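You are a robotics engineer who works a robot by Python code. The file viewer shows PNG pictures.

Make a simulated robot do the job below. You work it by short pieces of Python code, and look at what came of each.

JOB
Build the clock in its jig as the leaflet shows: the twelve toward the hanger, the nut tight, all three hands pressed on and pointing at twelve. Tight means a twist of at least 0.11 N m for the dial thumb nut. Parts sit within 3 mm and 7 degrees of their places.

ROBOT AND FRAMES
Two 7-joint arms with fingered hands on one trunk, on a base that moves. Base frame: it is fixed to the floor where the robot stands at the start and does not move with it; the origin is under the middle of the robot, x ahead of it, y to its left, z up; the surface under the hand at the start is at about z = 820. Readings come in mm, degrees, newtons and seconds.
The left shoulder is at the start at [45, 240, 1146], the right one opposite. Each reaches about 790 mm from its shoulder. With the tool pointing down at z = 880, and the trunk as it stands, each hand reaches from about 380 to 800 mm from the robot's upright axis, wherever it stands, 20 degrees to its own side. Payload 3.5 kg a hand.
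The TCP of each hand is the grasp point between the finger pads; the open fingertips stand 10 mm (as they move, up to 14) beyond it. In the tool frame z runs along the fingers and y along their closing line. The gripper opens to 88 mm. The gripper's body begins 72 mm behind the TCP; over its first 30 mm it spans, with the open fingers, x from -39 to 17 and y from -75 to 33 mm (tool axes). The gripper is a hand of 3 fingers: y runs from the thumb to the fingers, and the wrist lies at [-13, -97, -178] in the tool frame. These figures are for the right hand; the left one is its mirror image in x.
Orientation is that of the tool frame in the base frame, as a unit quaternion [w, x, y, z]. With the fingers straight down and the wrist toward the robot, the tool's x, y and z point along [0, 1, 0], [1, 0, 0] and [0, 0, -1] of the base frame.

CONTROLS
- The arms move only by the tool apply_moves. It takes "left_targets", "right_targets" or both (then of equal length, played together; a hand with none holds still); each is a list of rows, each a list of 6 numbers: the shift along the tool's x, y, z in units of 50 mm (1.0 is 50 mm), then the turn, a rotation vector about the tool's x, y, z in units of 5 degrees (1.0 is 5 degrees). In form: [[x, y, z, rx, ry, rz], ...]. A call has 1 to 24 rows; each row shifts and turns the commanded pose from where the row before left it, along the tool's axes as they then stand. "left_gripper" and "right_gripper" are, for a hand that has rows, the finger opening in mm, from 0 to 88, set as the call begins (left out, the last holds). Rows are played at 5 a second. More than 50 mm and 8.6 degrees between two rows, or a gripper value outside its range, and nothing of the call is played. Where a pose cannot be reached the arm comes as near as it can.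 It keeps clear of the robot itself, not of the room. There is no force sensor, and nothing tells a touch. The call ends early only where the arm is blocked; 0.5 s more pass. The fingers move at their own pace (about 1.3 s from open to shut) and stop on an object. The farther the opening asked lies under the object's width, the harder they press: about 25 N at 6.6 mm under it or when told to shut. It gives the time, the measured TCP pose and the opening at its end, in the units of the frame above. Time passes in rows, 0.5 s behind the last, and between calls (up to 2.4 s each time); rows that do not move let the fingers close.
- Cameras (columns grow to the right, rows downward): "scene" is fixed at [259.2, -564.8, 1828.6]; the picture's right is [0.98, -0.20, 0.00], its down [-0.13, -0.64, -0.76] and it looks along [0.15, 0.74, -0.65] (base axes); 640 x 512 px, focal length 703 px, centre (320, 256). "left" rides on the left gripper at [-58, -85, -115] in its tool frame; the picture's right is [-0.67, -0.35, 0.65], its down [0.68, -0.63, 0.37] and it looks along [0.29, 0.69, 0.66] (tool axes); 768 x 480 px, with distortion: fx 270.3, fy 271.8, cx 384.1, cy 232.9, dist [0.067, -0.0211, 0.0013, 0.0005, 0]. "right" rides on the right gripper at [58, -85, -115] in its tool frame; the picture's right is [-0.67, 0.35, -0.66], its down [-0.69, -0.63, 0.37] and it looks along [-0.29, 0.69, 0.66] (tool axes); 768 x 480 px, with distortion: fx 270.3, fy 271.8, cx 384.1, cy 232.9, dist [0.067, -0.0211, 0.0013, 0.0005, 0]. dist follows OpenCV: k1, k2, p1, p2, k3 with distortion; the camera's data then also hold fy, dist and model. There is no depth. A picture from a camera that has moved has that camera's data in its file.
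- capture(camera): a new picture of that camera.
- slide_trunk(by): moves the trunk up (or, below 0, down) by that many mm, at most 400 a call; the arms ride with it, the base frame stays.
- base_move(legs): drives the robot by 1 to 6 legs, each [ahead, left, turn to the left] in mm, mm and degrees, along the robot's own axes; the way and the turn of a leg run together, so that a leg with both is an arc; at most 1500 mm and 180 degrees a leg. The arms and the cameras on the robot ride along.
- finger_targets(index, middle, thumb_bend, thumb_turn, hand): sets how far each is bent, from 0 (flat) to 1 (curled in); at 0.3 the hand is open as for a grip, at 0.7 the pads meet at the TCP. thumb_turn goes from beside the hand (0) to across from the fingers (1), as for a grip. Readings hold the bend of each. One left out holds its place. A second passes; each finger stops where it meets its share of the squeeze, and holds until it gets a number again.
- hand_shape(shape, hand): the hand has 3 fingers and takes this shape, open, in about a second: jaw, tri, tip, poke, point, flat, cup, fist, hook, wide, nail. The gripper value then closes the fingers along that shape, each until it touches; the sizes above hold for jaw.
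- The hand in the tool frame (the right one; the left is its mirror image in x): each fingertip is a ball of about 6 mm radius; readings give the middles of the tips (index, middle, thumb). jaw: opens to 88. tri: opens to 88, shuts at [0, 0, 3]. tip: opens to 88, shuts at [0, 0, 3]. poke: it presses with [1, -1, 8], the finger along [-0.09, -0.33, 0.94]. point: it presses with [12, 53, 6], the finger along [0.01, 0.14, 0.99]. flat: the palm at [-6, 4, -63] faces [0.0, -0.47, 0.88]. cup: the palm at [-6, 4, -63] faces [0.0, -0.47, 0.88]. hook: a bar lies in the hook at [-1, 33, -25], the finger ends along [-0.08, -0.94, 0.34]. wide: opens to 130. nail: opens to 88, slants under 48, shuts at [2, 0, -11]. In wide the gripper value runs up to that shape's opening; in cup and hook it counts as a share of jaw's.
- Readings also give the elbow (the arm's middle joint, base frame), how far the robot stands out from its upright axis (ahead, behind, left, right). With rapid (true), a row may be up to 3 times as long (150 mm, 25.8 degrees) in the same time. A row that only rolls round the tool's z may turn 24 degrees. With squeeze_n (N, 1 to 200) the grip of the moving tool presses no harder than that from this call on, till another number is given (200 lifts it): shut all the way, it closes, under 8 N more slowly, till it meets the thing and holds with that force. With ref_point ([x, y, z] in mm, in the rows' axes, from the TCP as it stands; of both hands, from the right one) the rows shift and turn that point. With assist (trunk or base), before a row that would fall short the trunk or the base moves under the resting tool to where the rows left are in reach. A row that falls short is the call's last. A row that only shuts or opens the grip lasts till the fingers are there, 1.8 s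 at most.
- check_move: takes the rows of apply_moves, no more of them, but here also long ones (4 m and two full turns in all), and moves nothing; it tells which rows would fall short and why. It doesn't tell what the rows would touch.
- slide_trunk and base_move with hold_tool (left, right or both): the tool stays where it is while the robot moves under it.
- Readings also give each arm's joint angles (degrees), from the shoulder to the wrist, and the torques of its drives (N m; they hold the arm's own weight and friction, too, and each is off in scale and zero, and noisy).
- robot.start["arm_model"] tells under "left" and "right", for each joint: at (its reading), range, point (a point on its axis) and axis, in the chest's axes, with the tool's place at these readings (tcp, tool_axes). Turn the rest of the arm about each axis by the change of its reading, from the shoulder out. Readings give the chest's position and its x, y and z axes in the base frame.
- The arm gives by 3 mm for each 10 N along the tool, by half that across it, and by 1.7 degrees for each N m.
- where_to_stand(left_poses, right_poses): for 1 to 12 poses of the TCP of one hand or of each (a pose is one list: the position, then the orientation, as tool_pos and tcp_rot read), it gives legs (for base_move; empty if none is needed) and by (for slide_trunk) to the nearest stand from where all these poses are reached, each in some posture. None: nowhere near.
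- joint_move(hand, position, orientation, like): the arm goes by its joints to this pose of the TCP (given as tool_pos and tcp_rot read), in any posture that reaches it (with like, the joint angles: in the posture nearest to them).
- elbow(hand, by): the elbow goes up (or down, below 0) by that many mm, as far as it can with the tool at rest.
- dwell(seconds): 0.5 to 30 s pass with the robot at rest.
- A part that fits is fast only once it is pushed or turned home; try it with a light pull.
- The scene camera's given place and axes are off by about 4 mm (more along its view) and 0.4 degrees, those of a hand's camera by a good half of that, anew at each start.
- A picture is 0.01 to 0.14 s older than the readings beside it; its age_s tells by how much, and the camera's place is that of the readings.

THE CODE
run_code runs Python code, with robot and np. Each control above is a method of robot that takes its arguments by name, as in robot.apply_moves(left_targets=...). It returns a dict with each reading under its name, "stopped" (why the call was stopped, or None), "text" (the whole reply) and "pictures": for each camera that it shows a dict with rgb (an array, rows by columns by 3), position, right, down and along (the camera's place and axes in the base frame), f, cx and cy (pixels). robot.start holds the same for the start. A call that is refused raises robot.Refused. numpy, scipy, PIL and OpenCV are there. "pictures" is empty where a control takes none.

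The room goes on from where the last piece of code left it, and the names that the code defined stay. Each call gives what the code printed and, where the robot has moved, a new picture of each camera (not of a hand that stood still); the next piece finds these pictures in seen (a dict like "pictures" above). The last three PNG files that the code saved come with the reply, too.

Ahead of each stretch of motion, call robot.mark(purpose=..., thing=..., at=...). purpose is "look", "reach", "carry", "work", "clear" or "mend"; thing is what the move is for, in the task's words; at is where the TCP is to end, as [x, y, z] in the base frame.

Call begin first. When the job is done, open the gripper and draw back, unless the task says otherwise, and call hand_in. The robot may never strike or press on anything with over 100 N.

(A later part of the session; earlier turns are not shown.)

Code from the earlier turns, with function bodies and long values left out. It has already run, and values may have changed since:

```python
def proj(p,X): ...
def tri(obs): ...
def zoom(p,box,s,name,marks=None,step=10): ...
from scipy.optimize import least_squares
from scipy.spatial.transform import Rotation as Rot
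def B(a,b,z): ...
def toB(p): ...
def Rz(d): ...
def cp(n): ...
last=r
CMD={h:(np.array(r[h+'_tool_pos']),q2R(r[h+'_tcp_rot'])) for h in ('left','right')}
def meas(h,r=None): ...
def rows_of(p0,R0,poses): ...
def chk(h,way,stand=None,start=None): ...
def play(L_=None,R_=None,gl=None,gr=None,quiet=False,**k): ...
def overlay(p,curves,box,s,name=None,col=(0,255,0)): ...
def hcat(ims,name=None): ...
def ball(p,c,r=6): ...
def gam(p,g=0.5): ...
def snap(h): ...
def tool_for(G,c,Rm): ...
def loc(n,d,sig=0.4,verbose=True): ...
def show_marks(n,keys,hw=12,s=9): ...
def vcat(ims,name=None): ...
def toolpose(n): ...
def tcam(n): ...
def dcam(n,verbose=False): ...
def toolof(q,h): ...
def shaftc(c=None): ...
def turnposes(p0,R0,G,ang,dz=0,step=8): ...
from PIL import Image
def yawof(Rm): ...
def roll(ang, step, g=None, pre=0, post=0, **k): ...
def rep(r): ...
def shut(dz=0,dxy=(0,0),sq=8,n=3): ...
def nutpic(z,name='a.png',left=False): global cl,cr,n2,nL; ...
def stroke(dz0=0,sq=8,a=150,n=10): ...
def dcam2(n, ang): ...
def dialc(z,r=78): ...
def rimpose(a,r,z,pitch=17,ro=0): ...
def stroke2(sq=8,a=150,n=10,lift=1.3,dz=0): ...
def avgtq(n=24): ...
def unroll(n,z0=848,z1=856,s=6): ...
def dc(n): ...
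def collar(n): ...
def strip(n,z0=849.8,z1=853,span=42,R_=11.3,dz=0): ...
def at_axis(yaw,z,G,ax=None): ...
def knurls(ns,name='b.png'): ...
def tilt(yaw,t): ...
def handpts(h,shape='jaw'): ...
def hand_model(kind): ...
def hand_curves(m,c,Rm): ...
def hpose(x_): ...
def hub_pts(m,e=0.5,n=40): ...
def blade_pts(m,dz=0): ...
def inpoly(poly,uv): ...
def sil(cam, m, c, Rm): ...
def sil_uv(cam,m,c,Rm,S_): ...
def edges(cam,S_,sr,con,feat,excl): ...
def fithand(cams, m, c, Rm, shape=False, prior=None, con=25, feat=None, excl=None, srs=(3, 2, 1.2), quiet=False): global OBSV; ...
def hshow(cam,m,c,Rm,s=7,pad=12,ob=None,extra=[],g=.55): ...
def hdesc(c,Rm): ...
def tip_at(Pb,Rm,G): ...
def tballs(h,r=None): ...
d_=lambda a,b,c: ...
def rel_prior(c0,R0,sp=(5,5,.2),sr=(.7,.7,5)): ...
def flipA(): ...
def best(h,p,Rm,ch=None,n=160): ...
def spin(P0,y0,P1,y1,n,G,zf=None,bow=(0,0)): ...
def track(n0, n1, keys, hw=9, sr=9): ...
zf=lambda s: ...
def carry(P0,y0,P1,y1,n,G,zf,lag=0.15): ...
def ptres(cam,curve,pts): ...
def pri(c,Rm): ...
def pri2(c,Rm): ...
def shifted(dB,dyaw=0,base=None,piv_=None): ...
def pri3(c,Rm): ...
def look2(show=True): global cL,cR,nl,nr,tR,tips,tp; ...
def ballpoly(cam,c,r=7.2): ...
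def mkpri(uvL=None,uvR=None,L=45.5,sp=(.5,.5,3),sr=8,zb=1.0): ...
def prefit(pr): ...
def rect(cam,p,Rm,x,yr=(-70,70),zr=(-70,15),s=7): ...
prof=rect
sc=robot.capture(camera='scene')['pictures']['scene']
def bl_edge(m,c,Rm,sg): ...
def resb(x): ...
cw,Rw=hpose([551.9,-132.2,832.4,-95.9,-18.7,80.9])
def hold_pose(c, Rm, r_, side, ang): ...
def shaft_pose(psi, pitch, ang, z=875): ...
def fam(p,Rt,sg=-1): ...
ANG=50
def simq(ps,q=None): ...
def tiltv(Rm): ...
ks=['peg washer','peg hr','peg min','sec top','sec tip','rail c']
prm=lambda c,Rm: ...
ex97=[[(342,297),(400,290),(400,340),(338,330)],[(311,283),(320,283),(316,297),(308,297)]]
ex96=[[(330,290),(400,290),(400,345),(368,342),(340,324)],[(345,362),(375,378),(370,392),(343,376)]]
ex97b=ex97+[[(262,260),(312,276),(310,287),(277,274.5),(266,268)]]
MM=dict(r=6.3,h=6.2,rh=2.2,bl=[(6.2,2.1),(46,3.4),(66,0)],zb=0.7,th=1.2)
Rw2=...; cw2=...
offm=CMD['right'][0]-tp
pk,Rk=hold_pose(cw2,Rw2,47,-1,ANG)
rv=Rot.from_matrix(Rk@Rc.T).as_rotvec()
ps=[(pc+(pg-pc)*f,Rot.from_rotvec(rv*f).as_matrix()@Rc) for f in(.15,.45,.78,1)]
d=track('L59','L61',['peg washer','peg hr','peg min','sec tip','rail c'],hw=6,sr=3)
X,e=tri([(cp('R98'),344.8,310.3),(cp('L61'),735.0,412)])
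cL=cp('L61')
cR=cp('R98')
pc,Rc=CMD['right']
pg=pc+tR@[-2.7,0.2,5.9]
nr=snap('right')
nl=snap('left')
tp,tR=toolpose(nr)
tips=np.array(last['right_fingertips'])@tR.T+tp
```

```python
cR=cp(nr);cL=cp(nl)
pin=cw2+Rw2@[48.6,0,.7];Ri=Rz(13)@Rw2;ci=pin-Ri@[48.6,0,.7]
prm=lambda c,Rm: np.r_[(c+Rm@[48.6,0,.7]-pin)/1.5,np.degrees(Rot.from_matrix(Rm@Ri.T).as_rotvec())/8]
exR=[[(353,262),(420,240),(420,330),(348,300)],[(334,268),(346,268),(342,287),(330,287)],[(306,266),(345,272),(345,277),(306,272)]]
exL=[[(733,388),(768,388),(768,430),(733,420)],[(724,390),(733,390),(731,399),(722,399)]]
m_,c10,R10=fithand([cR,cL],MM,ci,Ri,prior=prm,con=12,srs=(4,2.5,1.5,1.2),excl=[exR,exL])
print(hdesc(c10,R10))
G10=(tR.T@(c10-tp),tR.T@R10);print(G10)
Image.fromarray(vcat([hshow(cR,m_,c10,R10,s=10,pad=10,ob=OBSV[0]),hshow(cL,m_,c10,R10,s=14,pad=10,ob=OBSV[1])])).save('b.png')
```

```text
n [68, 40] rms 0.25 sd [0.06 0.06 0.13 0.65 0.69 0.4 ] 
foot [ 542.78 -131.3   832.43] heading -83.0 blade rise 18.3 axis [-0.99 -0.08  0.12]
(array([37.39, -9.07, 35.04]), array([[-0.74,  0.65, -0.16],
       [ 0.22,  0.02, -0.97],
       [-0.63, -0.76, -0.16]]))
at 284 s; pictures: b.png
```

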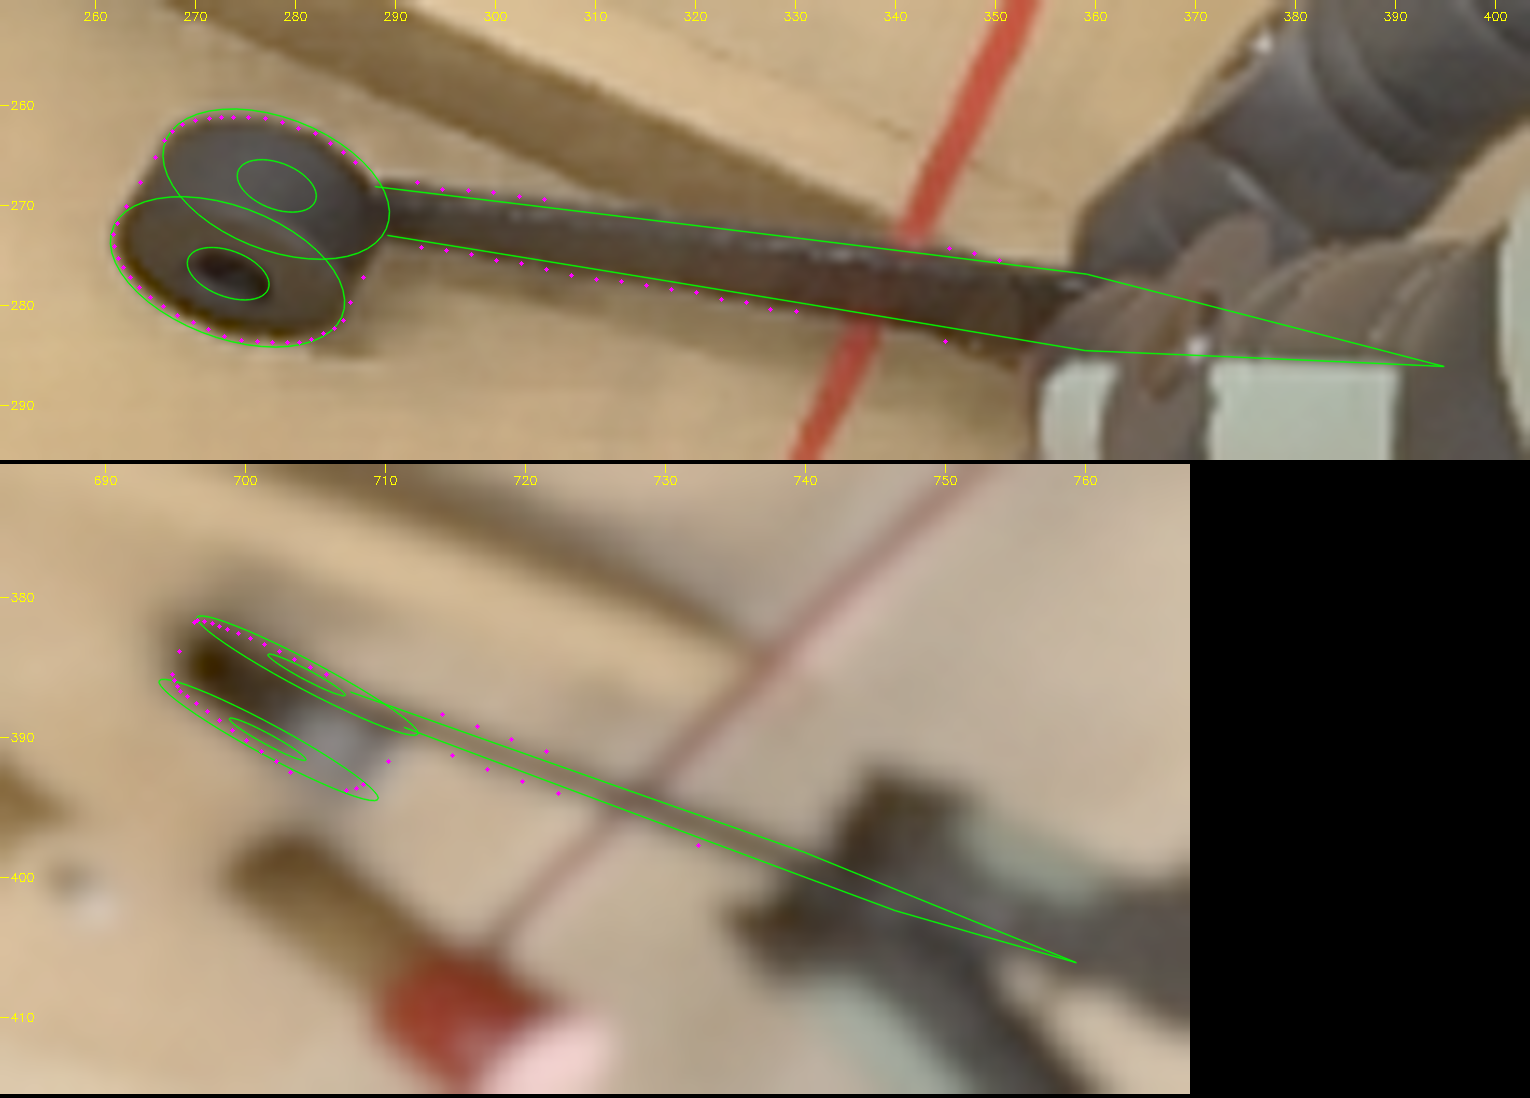

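```python
X,e=tri([(sc,1131/2,502/2),(cp('R95'),1,1)]) if 0 else (None,None)
# leaflet's plane from its top left corner (scene + R95)
X,e=tri([(sc,799/2-.25,282/2-.25),(cp('R95'),1314/2,346/2)]);print('leaflet top left',toB(X),e)
BODY={'DIP':([2,15,-10],7),'PIP':([4,27,-30],8),'mPIP':([-9,30,-30],8),'MCP':([5,24,-65],11),'back':([-39,33,-100],0),'back2':([17,33,-100],0),'cam':([58,-85,-115],25),'wrist':([-13,-97,-178],50)}
for psi in(-50,-58):
  for pitch in(6,10):
    c,Rm=shaft_pose(psi,pitch,ANG,871);p,Rt=tool_for(G10,c,Rm)
    print(psi,pitch,hdesc(c,Rm),'tool z',toB(Rt[:,2]).round(2));print('  ',best('right',p,Rt))
    print('  ',{k:(toB(p+Rt@np.array(g))-[0,0,r_]).round(0).tolist() for k,(g,r_) in BODY.items()})
```

```text
leaflet top left [ 832.82  300.54 1085.49] [2.2, 2.2]
-50 6 foot [538.4 187.2 871. ] heading -100.2 blade rise 3.9 axis [-0.07  0.08  0.99] tool z [-0.62  0.74 -0.26]
   30 [69, 20, -47, 60, 134, -118, 142] ez1018         | 52 [87, 29, -86, 60, -77, 91, -113] ez1104
   {'DIP': [540.0, 125.0, 858.0], 'PIP': [555.0, 108.0, 851.0], 'mPIP': [545.0, 99.0, 850.0], 'MCP': [577.0, 84.0, 860.0], 'back': [565.0, 29.0, 878.0], 'back2': [609.0, 63.0, 870.0], 'cam': [644.0, 112.0, 955.0], 'wrist': [628.0, 27.0, 969.0]}
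-50 10 foot [538.4 187.2 871. ] heading -100.4 blade rise 6.4 axis [-0.11  0.13  0.98] tool z [-0.61  0.72 -0.33]
   30 [72, 23, -54, 63, 134, -113, 141] ez1037         | 52 [88, 29, -87, 64, -79, 89, -109] ez1113
   {'DIP': [540.0, 125.0, 862.0], 'PIP': [555.0, 108.0, 856.0], 'mPIP': [545.0, 99.0, 855.0], 'MCP': [577.0, 84.0, 867.0], 'back': [565.0, 30.0, 888.0], 'back2': [609.0, 63.0, 880.0], 'cam': [639.0, 118.0, 963.0], 'wrist': [621.0, 35.0, 981.0]}
-58 6 foot [538.4 187.2 871. ] heading -108.2 blade rise 3.9 axis [-0.06  0.09  0.99] tool z [-0.52  0.81 -0.26]
   27 [68, 27, -54, 70, 133, -103, 145] ez1024         | 57 [85, 34, -85, 71, -75, 80, -99] ez1105
   {'DIP': [531.0, 126.0, 858.0], 'PIP': [544.0, 107.0, 851.0], 'mPIP': [532.0, 99.0, 850.0], 'MCP': [562.0, 80.0, 860.0], 'back': [543.0, 27.0, 878.0], 'back2': [591.0, 54.0, 870.0], 'cam': [633.0, 98.0, 955.0], 'wrist': [605.0, 16.0, 969.0]}
-58 10 foot [538.4 187.2 871. ] heading -108.4 blade rise 6.4 axis [-0.09  0.15  0.98] tool z [-0.5   0.8  -0.33]
   29 [75, 31, -65, 73, 135, -95, 143] ez1058          | 57 [87, 34, -86, 73, -78, 80, -95] ez1115
   {'DIP': [532.0, 125.0, 862.0], 'PIP': [544.0, 106.0, 856.0], 'mPIP': [533.0, 99.0, 855.0], 'MCP': [562.0, 80.0, 867.0], 'back': [542.0, 27.0, 888.0], 'back2': [591.0, 54.0, 880.0], 'cam': [629.0, 105.0, 963.0], 'wrist': [599.0, 25.0, 981.0]}
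at 284 s; pictures: none, as the robot has not moved
```

```python
cS,RS=shaft_pose(-52,9,ANG,886);pS,RtS=tool_for(G10,cS,RS)
robot.mark(purpose='carry',thing='minute hand',at=pS.tolist())
pc,Rc=CMD['right']
r=play(R_=[(pc+[0,0,z],Rc) for z in(4,13,26)])
nr=snap('right');print(nr)
Image.fromarray(hshow(tcam(nr),MM,*G10,s=8,pad=25)).save('b.png')
```

```text
t 284.8 chest [22.9, 126.5, 1148.2]
right [573.4  39.7 876.6] B [ 545.89 -179.9   876.6 ] err [-0.86 -1.81 -1.68] rot err [-0.07  0.01 -0.09] w 0.0 
   q [70.4, 88.9, -86.6, 117.7, 55.5, -34.3, 97.1] el [381.5, -281.1, 1182.0] tips [[2.3, 5.2, 4.2], [-7.1, -2.1, -49.4], [0.0, -3.4, 3.2]]
R100
at 285 s; pictures: scene, right, b.png
```

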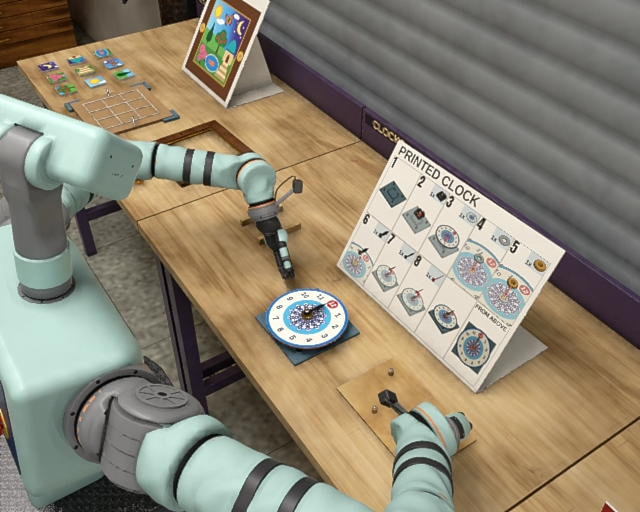

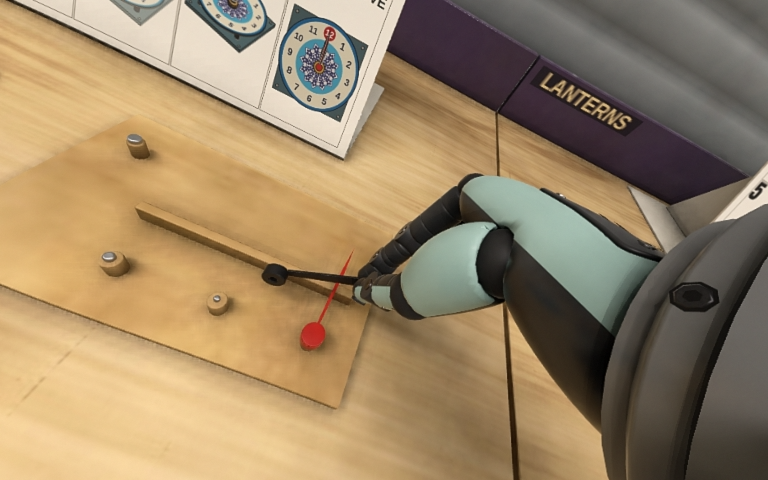

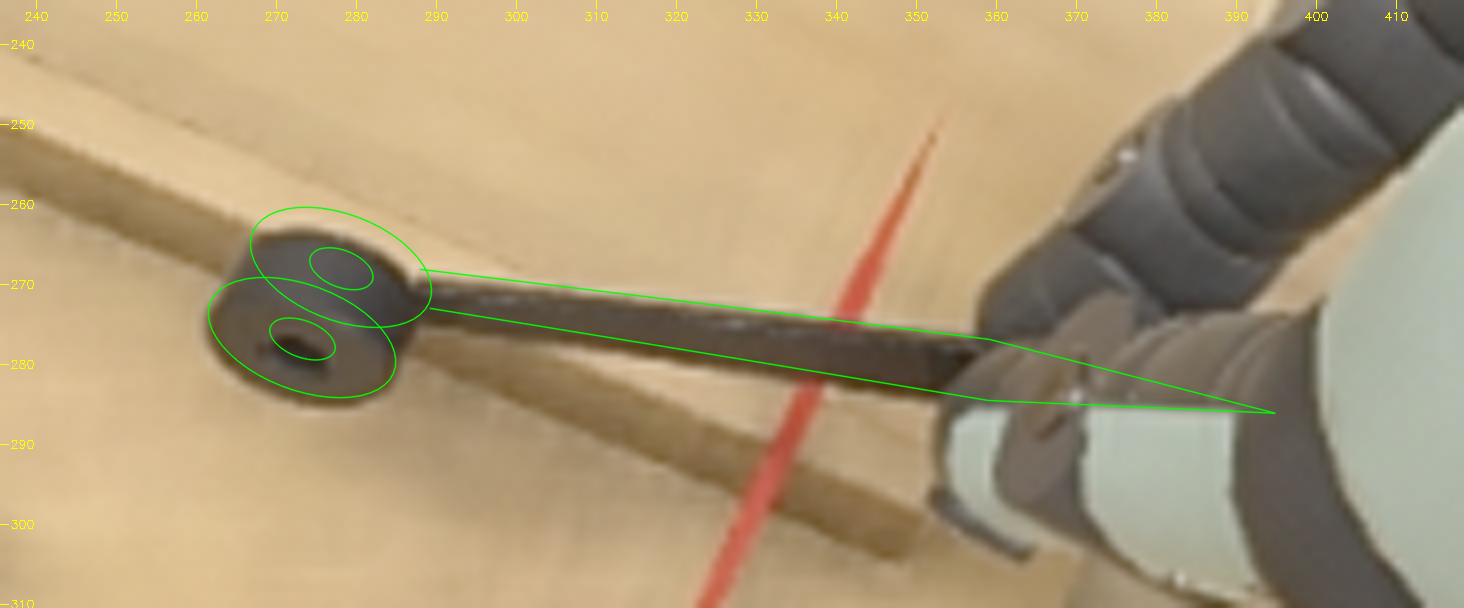

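```python
pc,Rc=CMD['right'];c0_=pc+Rc@G10[0];R0_=Rc@G10[1]
cS,RS=shaft_pose(-52,9,ANG,893);rv=Rot.from_matrix(RS@R0_.T).as_rotvec();print(np.degrees(np.linalg.norm(rv)))
n=16;ps=[]
for i in range(1,n+1):
    s=i/n;e=.25*s+.75*s*s*(3-2*s);er=np.clip(s/.9,0,1);er=.7*er+.3*er*er*(3-2*er)
    c=c0_+(cS-c0_)*e;c[2]=c0_[2]+(cS[2]-c0_[2])*(1-(1-min(1,s/.55))**2)+6*np.sin(np.pi*s)
    ps.append(tool_for(G10,c,Rot.from_rotvec(rv*er).as_matrix()@R0_))
rr=np.array(rows_of(pc,Rc,ps));print(np.linalg.norm(rr[:,:3],axis=1).max()*50,np.linalg.norm(rr[:,3:],axis=1).max()*5)
for p,Rt in ps[1::2]:print(toB(p+Rt@G10[0]).round(0),{k:(toB(p+Rt@np.array(g))-[0,0,r_]).round(0).tolist() for k,(g,r_) in BODY.items() if k in('PIP','back','cam','wrist')})
simq(ps[1::2]);chk('right',ps)
```

```text
82.24119156680838
27.10943660622156 6.55927970612654
[ 543. -110.  875.] {'PIP': [576.0, -172.0, 908.0], 'back': [579.0, -239.0, 964.0], 'cam': [489.0, -136.0, 1009.0], 'wrist': [467.0, -222.0, 1018.0]}
[543. -73. 887.] {'PIP': [578.0, -139.0, 912.0], 'back': [583.0, -208.0, 965.0], 'cam': [516.0, -101.0, 1027.0], 'wrist': [493.0, -187.0, 1038.0]}
[542. -25. 895.] {'PIP': [576.0, -95.0, 911.0], 'back': [584.0, -166.0, 959.0], 'cam': [545.0, -59.0, 1036.0], 'wrist': [522.0, -144.0, 1048.0]}
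[541.  28. 899.] {'PIP': [573.0, -45.0, 904.0], 'back': [582.0, -119.0, 948.0], 'cam': [575.0, -13.0, 1034.0], 'wrist': [552.0, -98.0, 1048.0]}
[540.  82. 899.] {'PIP': [567.0, 5.0, 895.0], 'back': [577.0, -70.0, 935.0], 'cam': [601.0, 30.0, 1023.0], 'wrist': [579.0, -54.0, 1038.0]}
[539. 130. 897.] {'PIP': [560.0, 51.0, 887.0], 'back': [569.0, -26.0, 922.0], 'cam': [622.0, 68.0, 1006.0], 'wrist': [600.0, -16.0, 1022.0]}
[539. 167. 895.] {'PIP': [554.0, 87.0, 880.0], 'back': [561.0, 9.0, 911.0], 'cam': [636.0, 95.0, 989.0], 'wrist': [615.0, 11.0, 1005.0]}
[538. 187. 893.] {'PIP': [552.0, 107.0, 877.0], 'back': [559.0, 28.0, 908.0], 'cam': [638.0, 113.0, 983.0], 'wrist': [617.0, 30.0, 1000.0]}
   [80, 86, -90, 117, 76, -44, 94] 0.0 ez 1188
   [86, 80, -91, 114, 92, -54, 98] 0.0 ez 1192
   [91, 71, -92, 108, 108, -63, 105] 0.0 ez 1193
   [94, 62, -92, 99, 123, -70, 110] 0.0 ez 1189
   [94, 52, -93, 90, 136, -75, 115] 0.0 ez 1178
   [94, 43, -93, 80, 148, -80, 119] 0.0 ez 1162
   [93, 36, -93, 71, 157, -84, 122] 0.0 ez 1145
   [93, 32, -92, 67, 159, -85, 123] 0.0 ez 1140
every row is in reach
right fingertips at the last pose, as now bent (base frame): [[438.0, 327.0, 894.0], [475.0, 297.0, 918.0], [436.0, 328.0, 903.0]]
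at 285 s; pictures: scene
```

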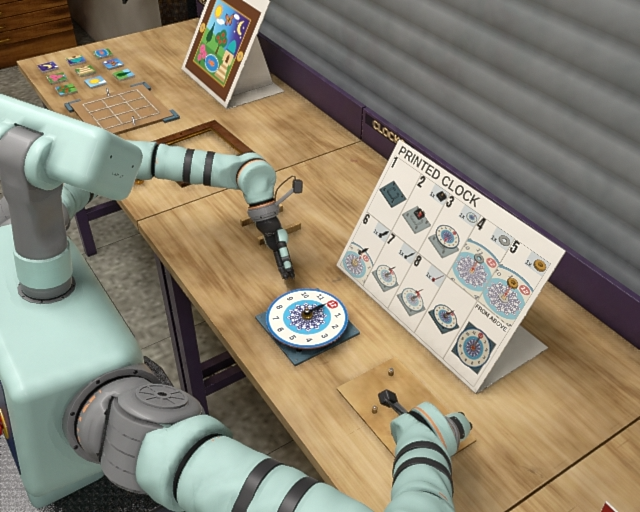

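```python
r=play(R_=ps)
nr=snap('right');nl=snap('left');print(nr,nl)
Image.fromarray(hshow(tcam(nr),MM,*G10,s=8,pad=35)).save('a.png')
p_,R_=meas('right')
Image.fromarray(hshow(cp(nl),MM,p_+R_@G10[0],R_@G10[1],s=9,pad=35)).save('b.png')
```

```text
t 288.5 chest [24.4, 127.9, 1149.5]
right [439.3 325.6 900.5] B [529.76 135.48 900.5 ] err [ 0.61 -0.93 -0.66] rot err [0.09 0.01 0.  ] w 0.0 
   q [86.2, 32.1, -81.8, 67.5, 151.2, -90.6, 128.2] el [459.9, -3.7, 1118.0] tips [[2.3, 5.2, 4.2], [-7.2, -2.1, -50.3], [1.3, -3.6, 3.4]]
R101 L63
at 289 s; pictures: scene, right, a.png, b.png
```

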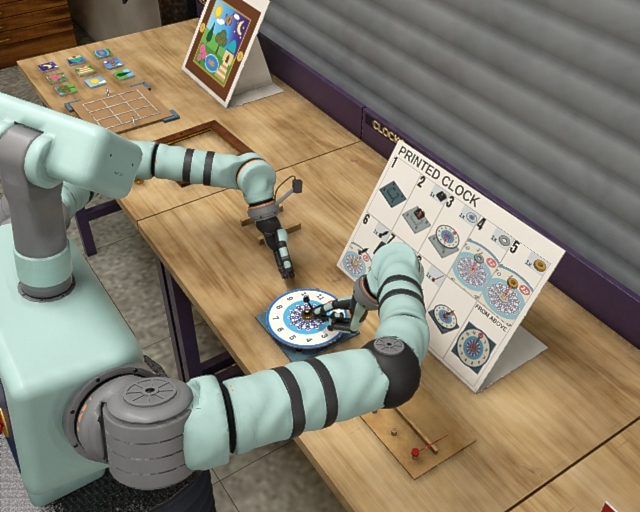

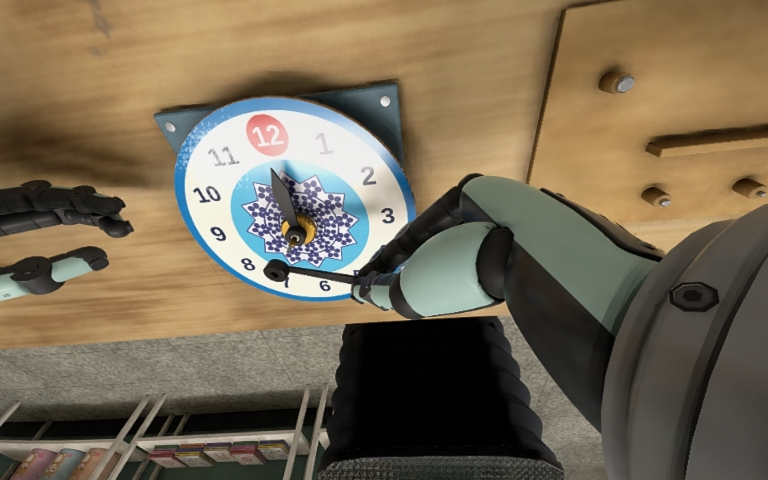

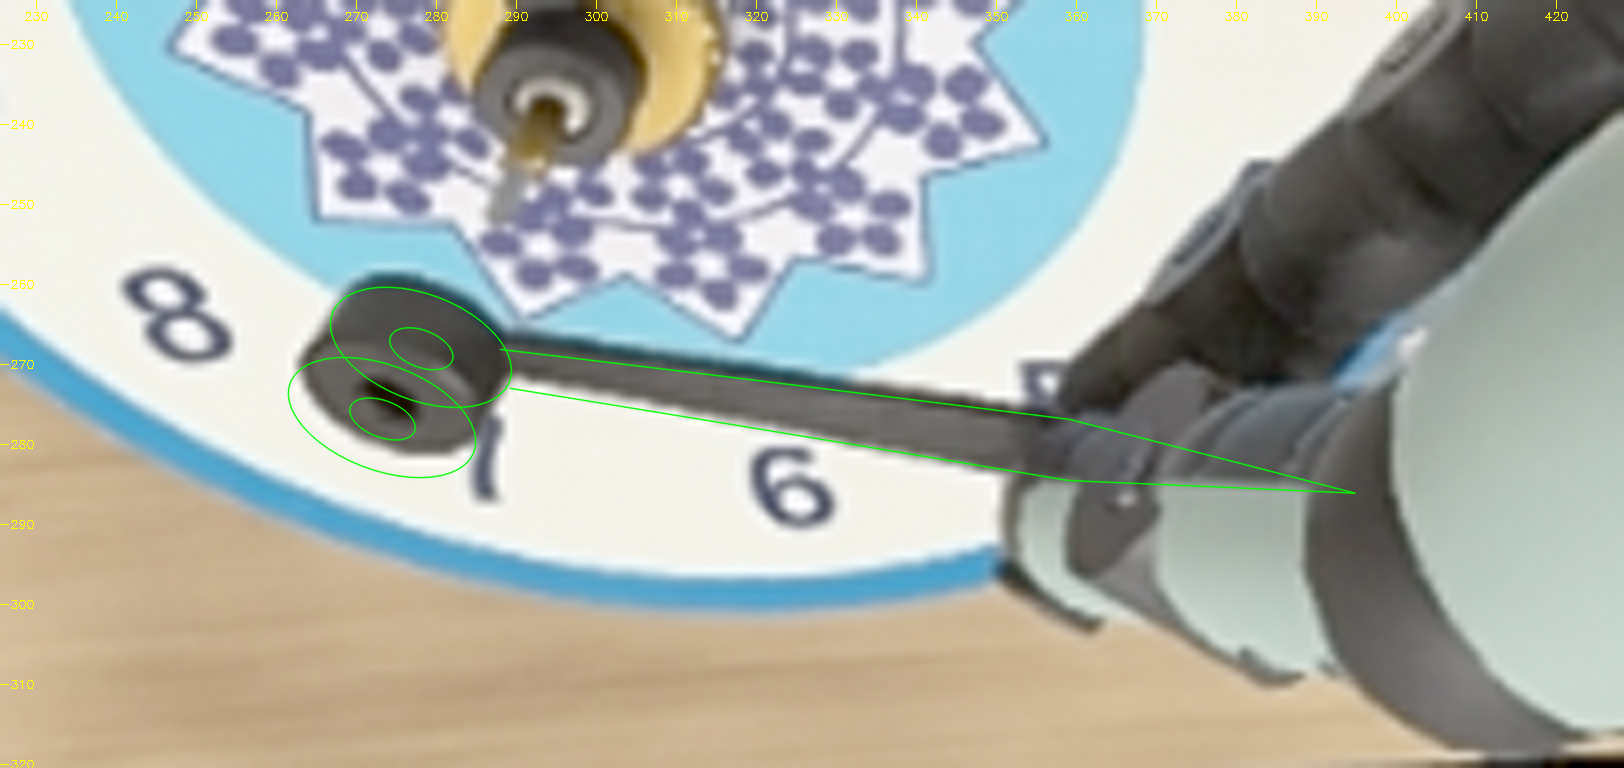

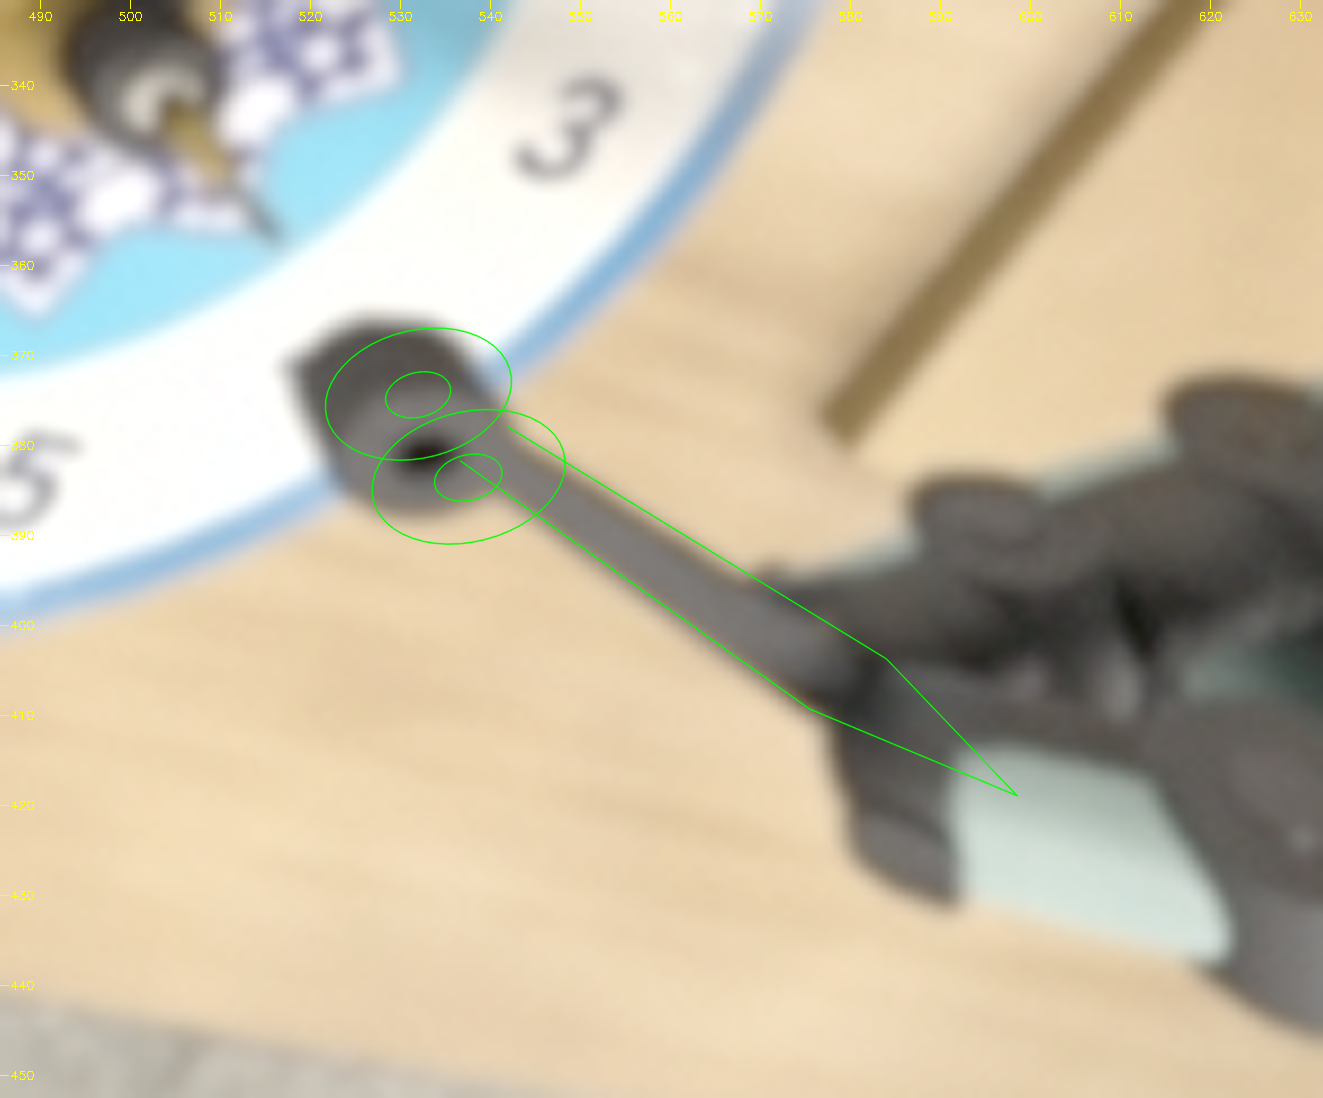

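```python
cR=dcam(nr);cL=dcam(nl);tp,tR=toolof(cR,'right');print('cmd-true',toB(CMD['right'][0]-tp))
ci,Ri=tp+tR@G10[0],tR@G10[1]
s=least_squares(lambda x:np.r_[proj(cR,ci+x+Ri[:,2]*6.2)[0]-[273.3,274.5],proj(cL,ci+x+Ri[:,2]*6.2)[0]-[532.3,381.2]],np.zeros(3));ci=ci+s.x;print(s.x,s.fun)
prm=lambda c,Rm: np.r_[(c-ci)/2,np.degrees(Rot.from_matrix(Rm@Ri.T).as_rotvec())/8]
exR=[[(350,262),(420,240),(420,330),(348,300)],[(283,276),(290,276),(290,290),(283,290)]]
exL=[[(566,390),(640,380),(640,440),(575,435),(574,408)]]
m_,c11,R11=fithand([cR,cL],MM,ci,Ri,shape=True,prior=prm,con=15,srs=(3,2,1.2),excl=[exR,exL])
print(hdesc(c11,R11))
Image.fromarray(hcat([hshow(cR,m_,c11,R11,s=7,pad=25,ob=OBSV[0],extra=shaftc())[:,:900],hshow(cL,m_,c11,R11,s=9,pad=22,ob=OBSV[1],extra=shaftc())])).save('b.png')
Image.fromarray(hcat([zoom(gam(cR,.7),(275,225,310,260),20,None,step=5),zoom(gam(cL,.9),(490,330,525,365),20,None,step=5)])).save('a.png')
```

```text
R101 dial seen at [537.99 186.2  848.35] twelve 0.84 tilt [ 0.1  -0.08] n 14 rms 0.14
L63 dial seen at [537.54 186.07 848.42] twelve 0.83 tilt [0.1  0.06] n 19 rms 0.17
cmd-true [-0.52 -1.08  0.55]
[-0.92  0.88 -2.59] [-0.02 -0.14 -0.03  0.14]
n [84, 67] rms 0.19 sd [0.1  0.07 0.1  0.47 1.29 0.27 0.07 0.18 0.18 0.1  1.87 0.11 5.  ] {'r': np.float64(6.058555457581732), 'h': np.float64(6.5896266196742275), 'rh': 2.2, 'bl': [(6.2, np.float64(1.9203221891687567)), (np.float64(42.753575600557696), np.float64(3.2151204635764374)), (np.float64(65.69911641991213), 0)], 'zb': np.float64(0.8397084855884553), 'th': 1.2}
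foot [538.72 188.81 889.85] heading -101.1 blade rise 9.4 axis [-0.07  0.18  0.98]
at 289 s; pictures: a.png
```

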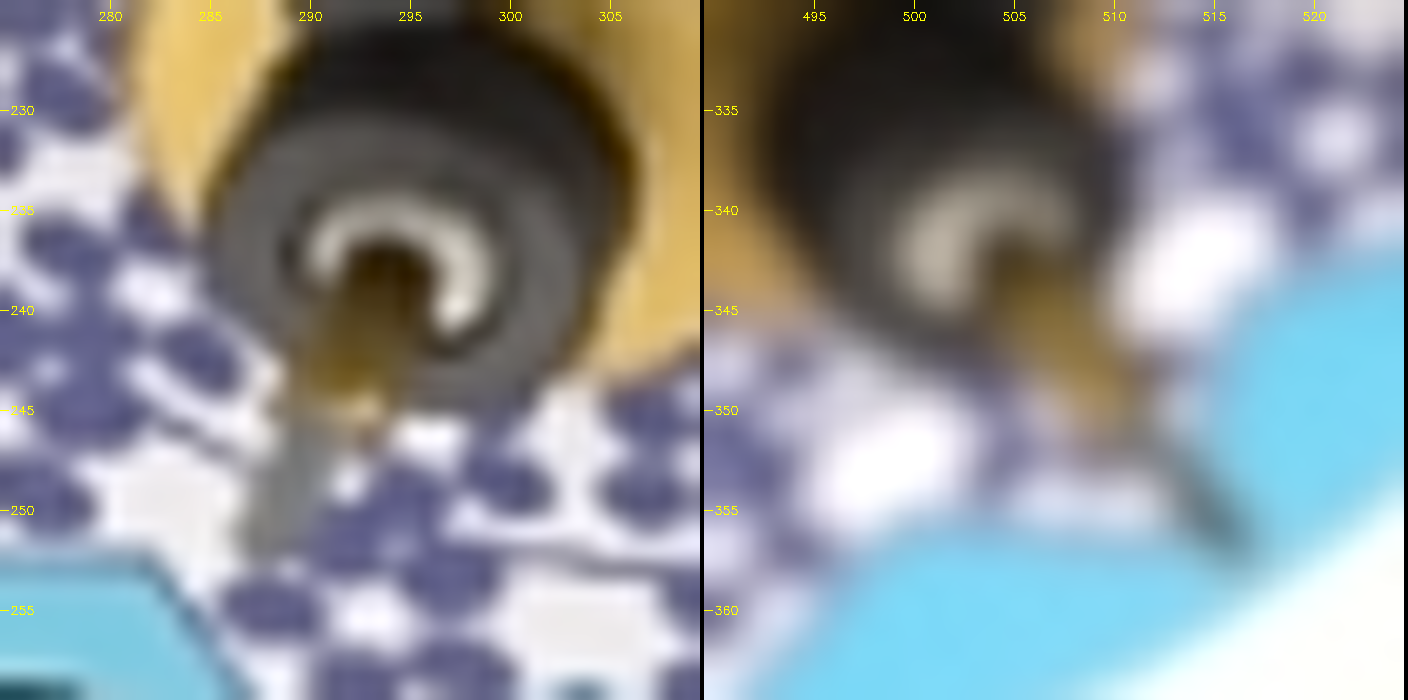

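```python
Xp,e=tri([(cR,287.9,251.3),(cL,515.9,357.3)]);print('pin tip',toB(Xp),e)
Xb,e=tri([(cR,291.0,244.8),(cL,509.6,350.4)]);print('brass top',toB(Xb),e)
MM=dict(r=6.1,h=6.5,rh=2.2,bl=[(6.0,2.0),(44,3.25),(66,0)],zb=0.8,th=1.2)
def moveby(cur,goal,fs):
    # rows that take the held part from its true pose cur to goal, applied to the commanded pose
    pc,Rc=CMD['right'];G=(tR.T@(cur[0]-tp),tR.T@cur[1]);piv=pc+Rc@G[0];rv=Rot.from_matrix(goal[1]@cur[1].T).as_rotvec();out=[]
    for f in fs:
        f=np.broadcast_to(f,3);Q=Rot.from_rotvec(rv*f[2]).as_matrix();dd=goal[0]-cur[0]
        out.append((piv+np.r_[dd[:2]*f[0],dd[2]*f[1]]+Q@(pc-piv),Q@Rc))
    return out
Rg=Rot.from_rotvec(np.radians(d_(2.0,0,0))).as_matrix()@R11;print(hdesc(c11,Rg))
ps=moveby((c11,R11),(Xp+d_(0,-0.2,2.8),Rg),[(.5,.35,.5),(.9,.75,.9),1])
r=play(R_=ps)
def look3(G,exR,exL,m,srs=(3,2,1.2),sp=1.5):
    global nr,nl,cR,cL,tp,tR,ci,Ri
    nr=snap('right');nl=snap('left');print(nr,nl)
    cR=dcam(nr);cL=dcam(nl);tp,tR=toolof(cR,'right');print('cmd-true',toB(CMD['right'][0]-tp))
    ci,Ri=tp+tR@G[0],tR@G[1]
    prm=lambda c,Rm: np.r_[(c-ci)/sp,np.degrees(Rot.from_matrix(Rm@Ri.T).as_rotvec())/4]
    _,c,Rm=fithand([cR,cL],m,ci,Ri,prior=prm,con=15,srs=srs,excl=[exR,exL(cL,ci,Ri) if callable(exL) else exL]);print('pred',hdesc(ci,Ri));print('fit ',hdesc(c,Rm))
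    return c,Rm
G11=(tR.T@(c11-tp),tR.T@R11)
exLf=lambda cam,c,Rm:[ballpoly(cam,c+Rm@[50,0,0],19)]
c12,R12=look3(G11,exR,exLf,MM)
Image.fromarray(hcat([hshow(cR,MM,c12,R12,s=8,pad=25,ob=OBSV[0],extra=shaftc())[:,:800],hshow(cL,MM,c12,R12,s=10,pad=22,ob=OBSV[1],extra=shaftc())[:,:900]])).save('b.png')
```

```text
pin tip [538.51 187.76 877.23] [0.14, 0.14]
brass top [538.24 187.9  870.75] [0.31, 0.31]
foot [538.72 188.81 889.85] heading -101.1 blade rise 7.4 axis [-0.07  0.15  0.99]
t 290.1 chest [24.0, 128.0, 1146.7]
right [439.2 324.3 888.3] B [529.18 134.31 888.3 ] err [ 0.1  -0.67 -1.25] rot err [0.1  0.31 0.01] w 0.0 
   q [82.5, 31.9, -77.8, 67.2, 148.5, -91.3, 127.5] el [459.2, -9.1, 1096.6] tips [[2.3, 5.2, 4.2], [-7.2, -2.1, -50.3], [1.3, -3.6, 3.4]]
R102 L64
R102 dial seen at [538.43 186.39 848.62] twelve 0.84 tilt [-0.06  0.02] n 14 rms 0.08
L64 dial seen at [537.61 186.22 848.66] twelve 0.88 tilt [0.01 0.07] n 17 rms 0.18
cmd-true [-0.31 -1.41  1.09]
n [83, 48] rms 0.22 sd [0.07 0.07 0.06 0.53 0.76 0.54] 
pred foot [538.24 187.92 879.65] heading -101.0 blade rise 7.3 axis [-0.07  0.14  0.99]
fit  foot [538.28 187.78 879.73] heading -101.5 blade rise 6.8 axis [-0.07  0.13  0.99]
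at 290 s; pictures: scene, right, b.png
```

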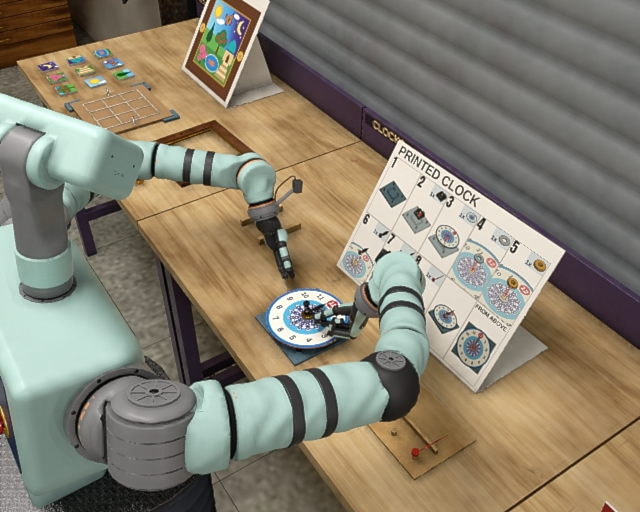

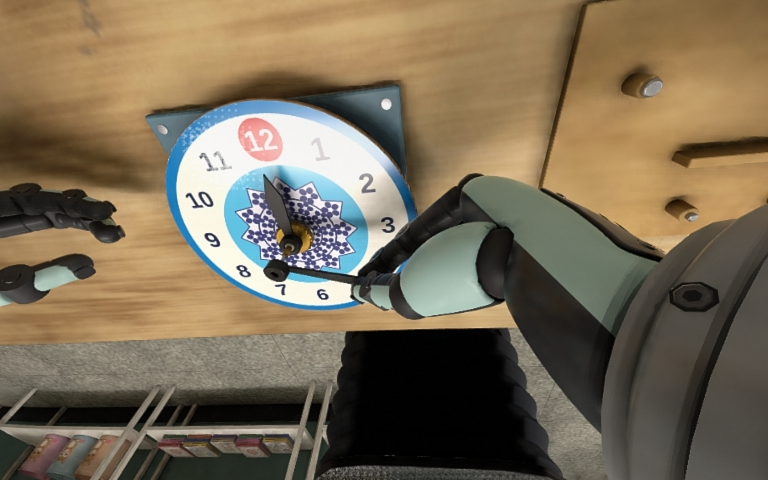

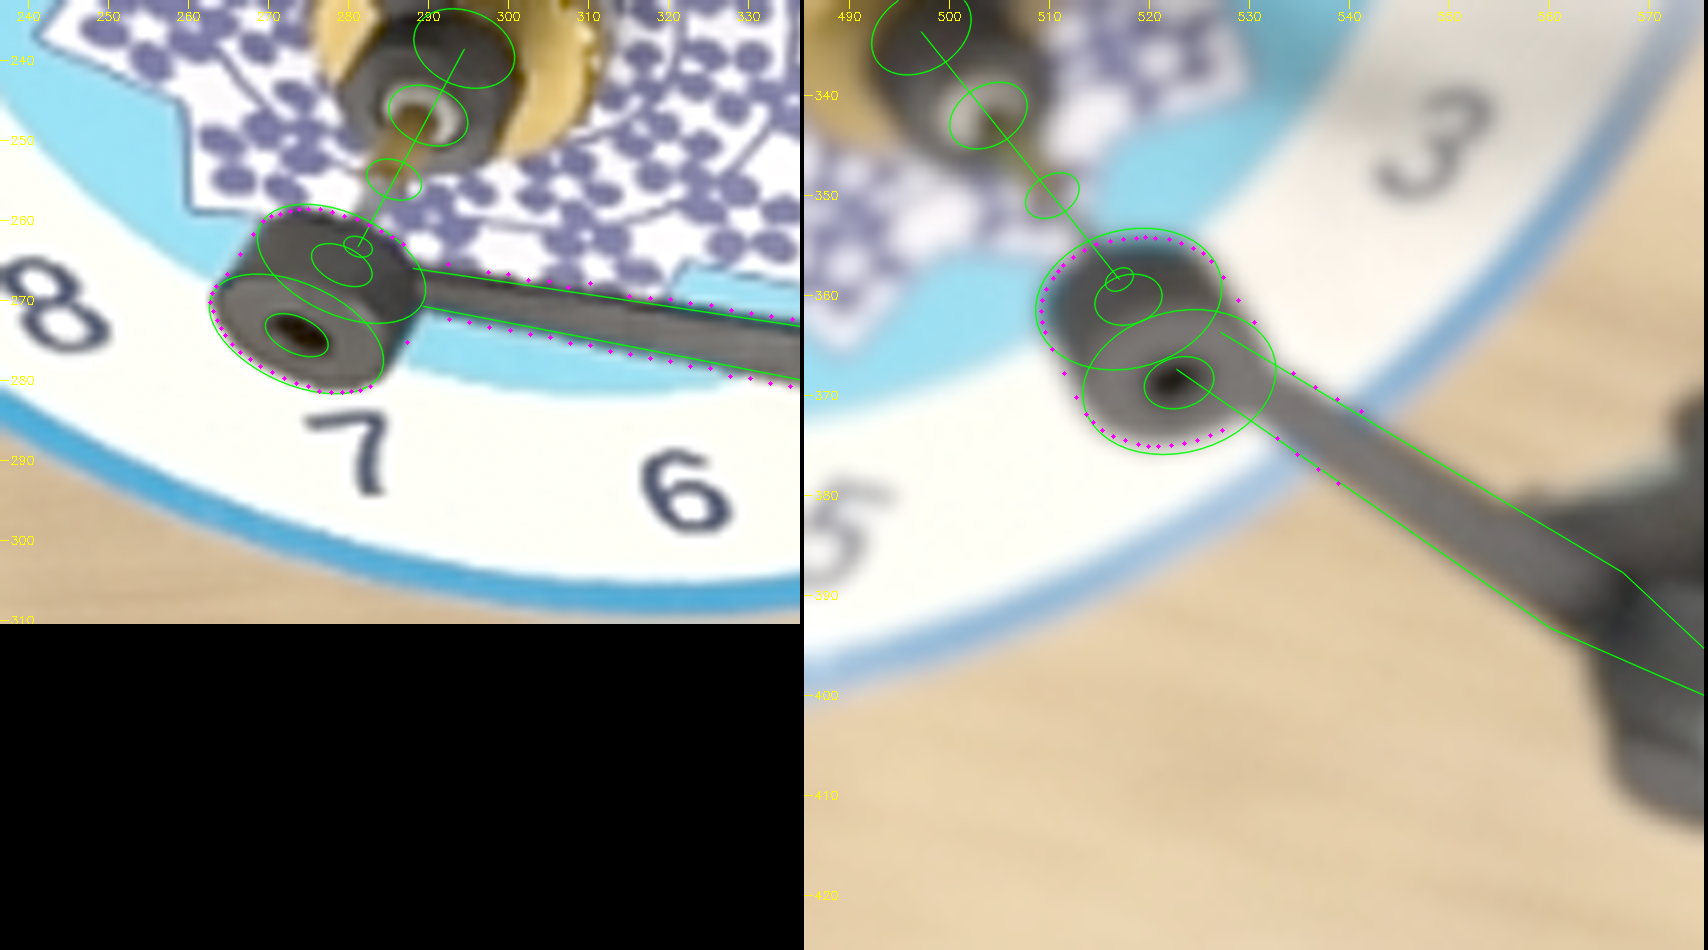

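```python
c1,c2_=dcam('R101'),dcam('L63');p_,R_=toolof(c1,'right')
a=prof(c2_,p_,R_,8,yr=(-50,60),zr=(-70,20),s=8)
Image.fromarray(a).save('a.png')
for nm,u,v in(('DIP',(376.8,254.3),(594.5,390.5)),('PIP',(403.5,229.5),(622.5,380.5))):
    X,e=tri([(c1,*u),(c2_,*v)]);g=R_.T@(X-p_);print(nm,g.round(1),e,'at the end',toB(tp+tR@g+[0,0,-9.5]))
```

```text
R101 dial seen at [537.99 186.2  848.35] twelve 0.84 tilt [ 0.1  -0.08] n 14 rms 0.14
L63 dial seen at [537.54 186.07 848.42] twelve 0.83 tilt [0.1  0.06] n 19 rms 0.17
DIP [ 7.  11.1 -7.6] [0.5, 0.5] at the end [540.46 131.22 869.67]
PIP [  9.1  17.9 -27.4] [0.94, 0.94] at the end [554.16 115.31 868.58]
at 290 s; pictures: a.png
```

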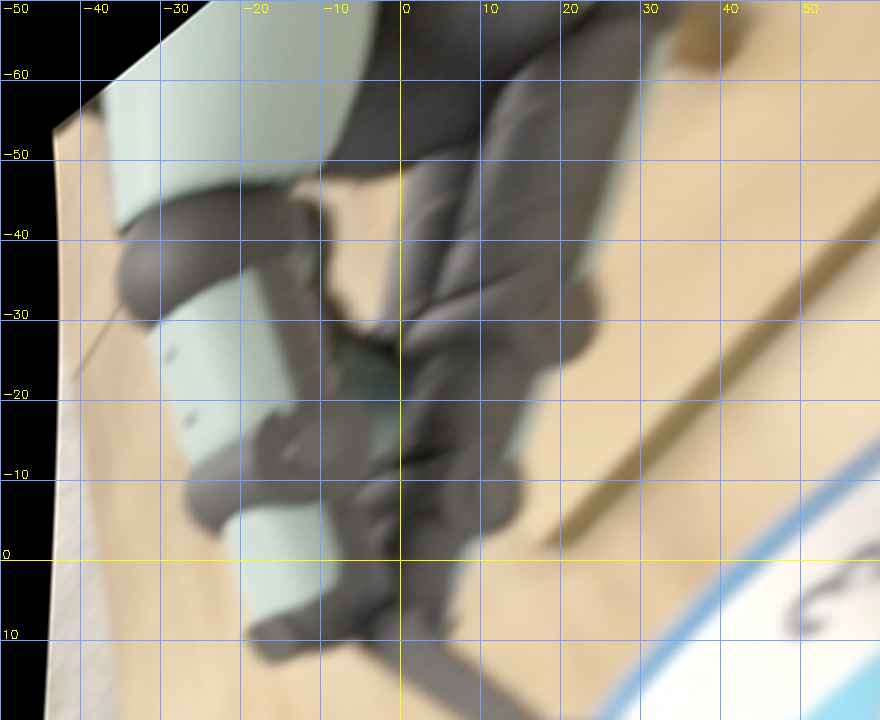

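```python
G12=(tR.T@(c12-tp),tR.T@R12)
ps=moveby((c12,R12),(B(538.55,187.55,869.6),R12),[(.6,.25,0),(1,.55,0),(1,.8,0),1])
r=play(R_=ps)
c13,R13=look3(G12,exR+[[(268,250),(292,250),(292,266),(268,262)]],lambda cam,c,Rm:exLf(cam,c,Rm)+[ballpoly(cam,B(538.4,187.5,860),9)],MM)
Image.fromarray(hcat([hshow(cR,MM,c13,R13,s=9,pad=25,ob=OBSV[0])[:,:850],hshow(cL,MM,c13,R13,s=11,pad=22,ob=OBSV[1])[:,:950]])).save('b.png')
```

```text
t 291.2 chest [24.0, 128.0, 1146.7]
right [439.4 324.2 878.8] B [529.32 134.14 878.8 ] err [-0.04 -0.66 -0.62] rot err [0.1  0.31 0.01] w 0.0 
   q [81.6, 31.1, -78.0, 66.1, 147.8, -90.9, 126.4] el [458.5, -5.1, 1090.3] tips [[2.3, 5.2, 4.2], [-7.2, -2.1, -50.3], [1.3, -3.6, 3.4]]
R103 L65
R103 dial seen at [538.66 185.64 848.53] twelve 0.76 tilt [-0.07  0.03] n 13 rms 0.07
L65 dial seen at [537.55 186.14 848.5 ] twelve 0.82 tilt [0.03 0.11] n 14 rms 0.07
cmd-true [-0.17 -1.34  1.25]
n [71, 32] rms 0.25 sd [0.09 0.08 0.09 0.78 0.99 0.85] 
pred foot [538.36 187.49 869.44] heading -101.5 blade rise 6.8 axis [-0.07  0.13  0.99]
fit  foot [538.62 187.75 871.32] heading -101.7 blade rise 4.6 axis [-0.07  0.1   0.99]
at 291 s; pictures: scene, right, b.png
```

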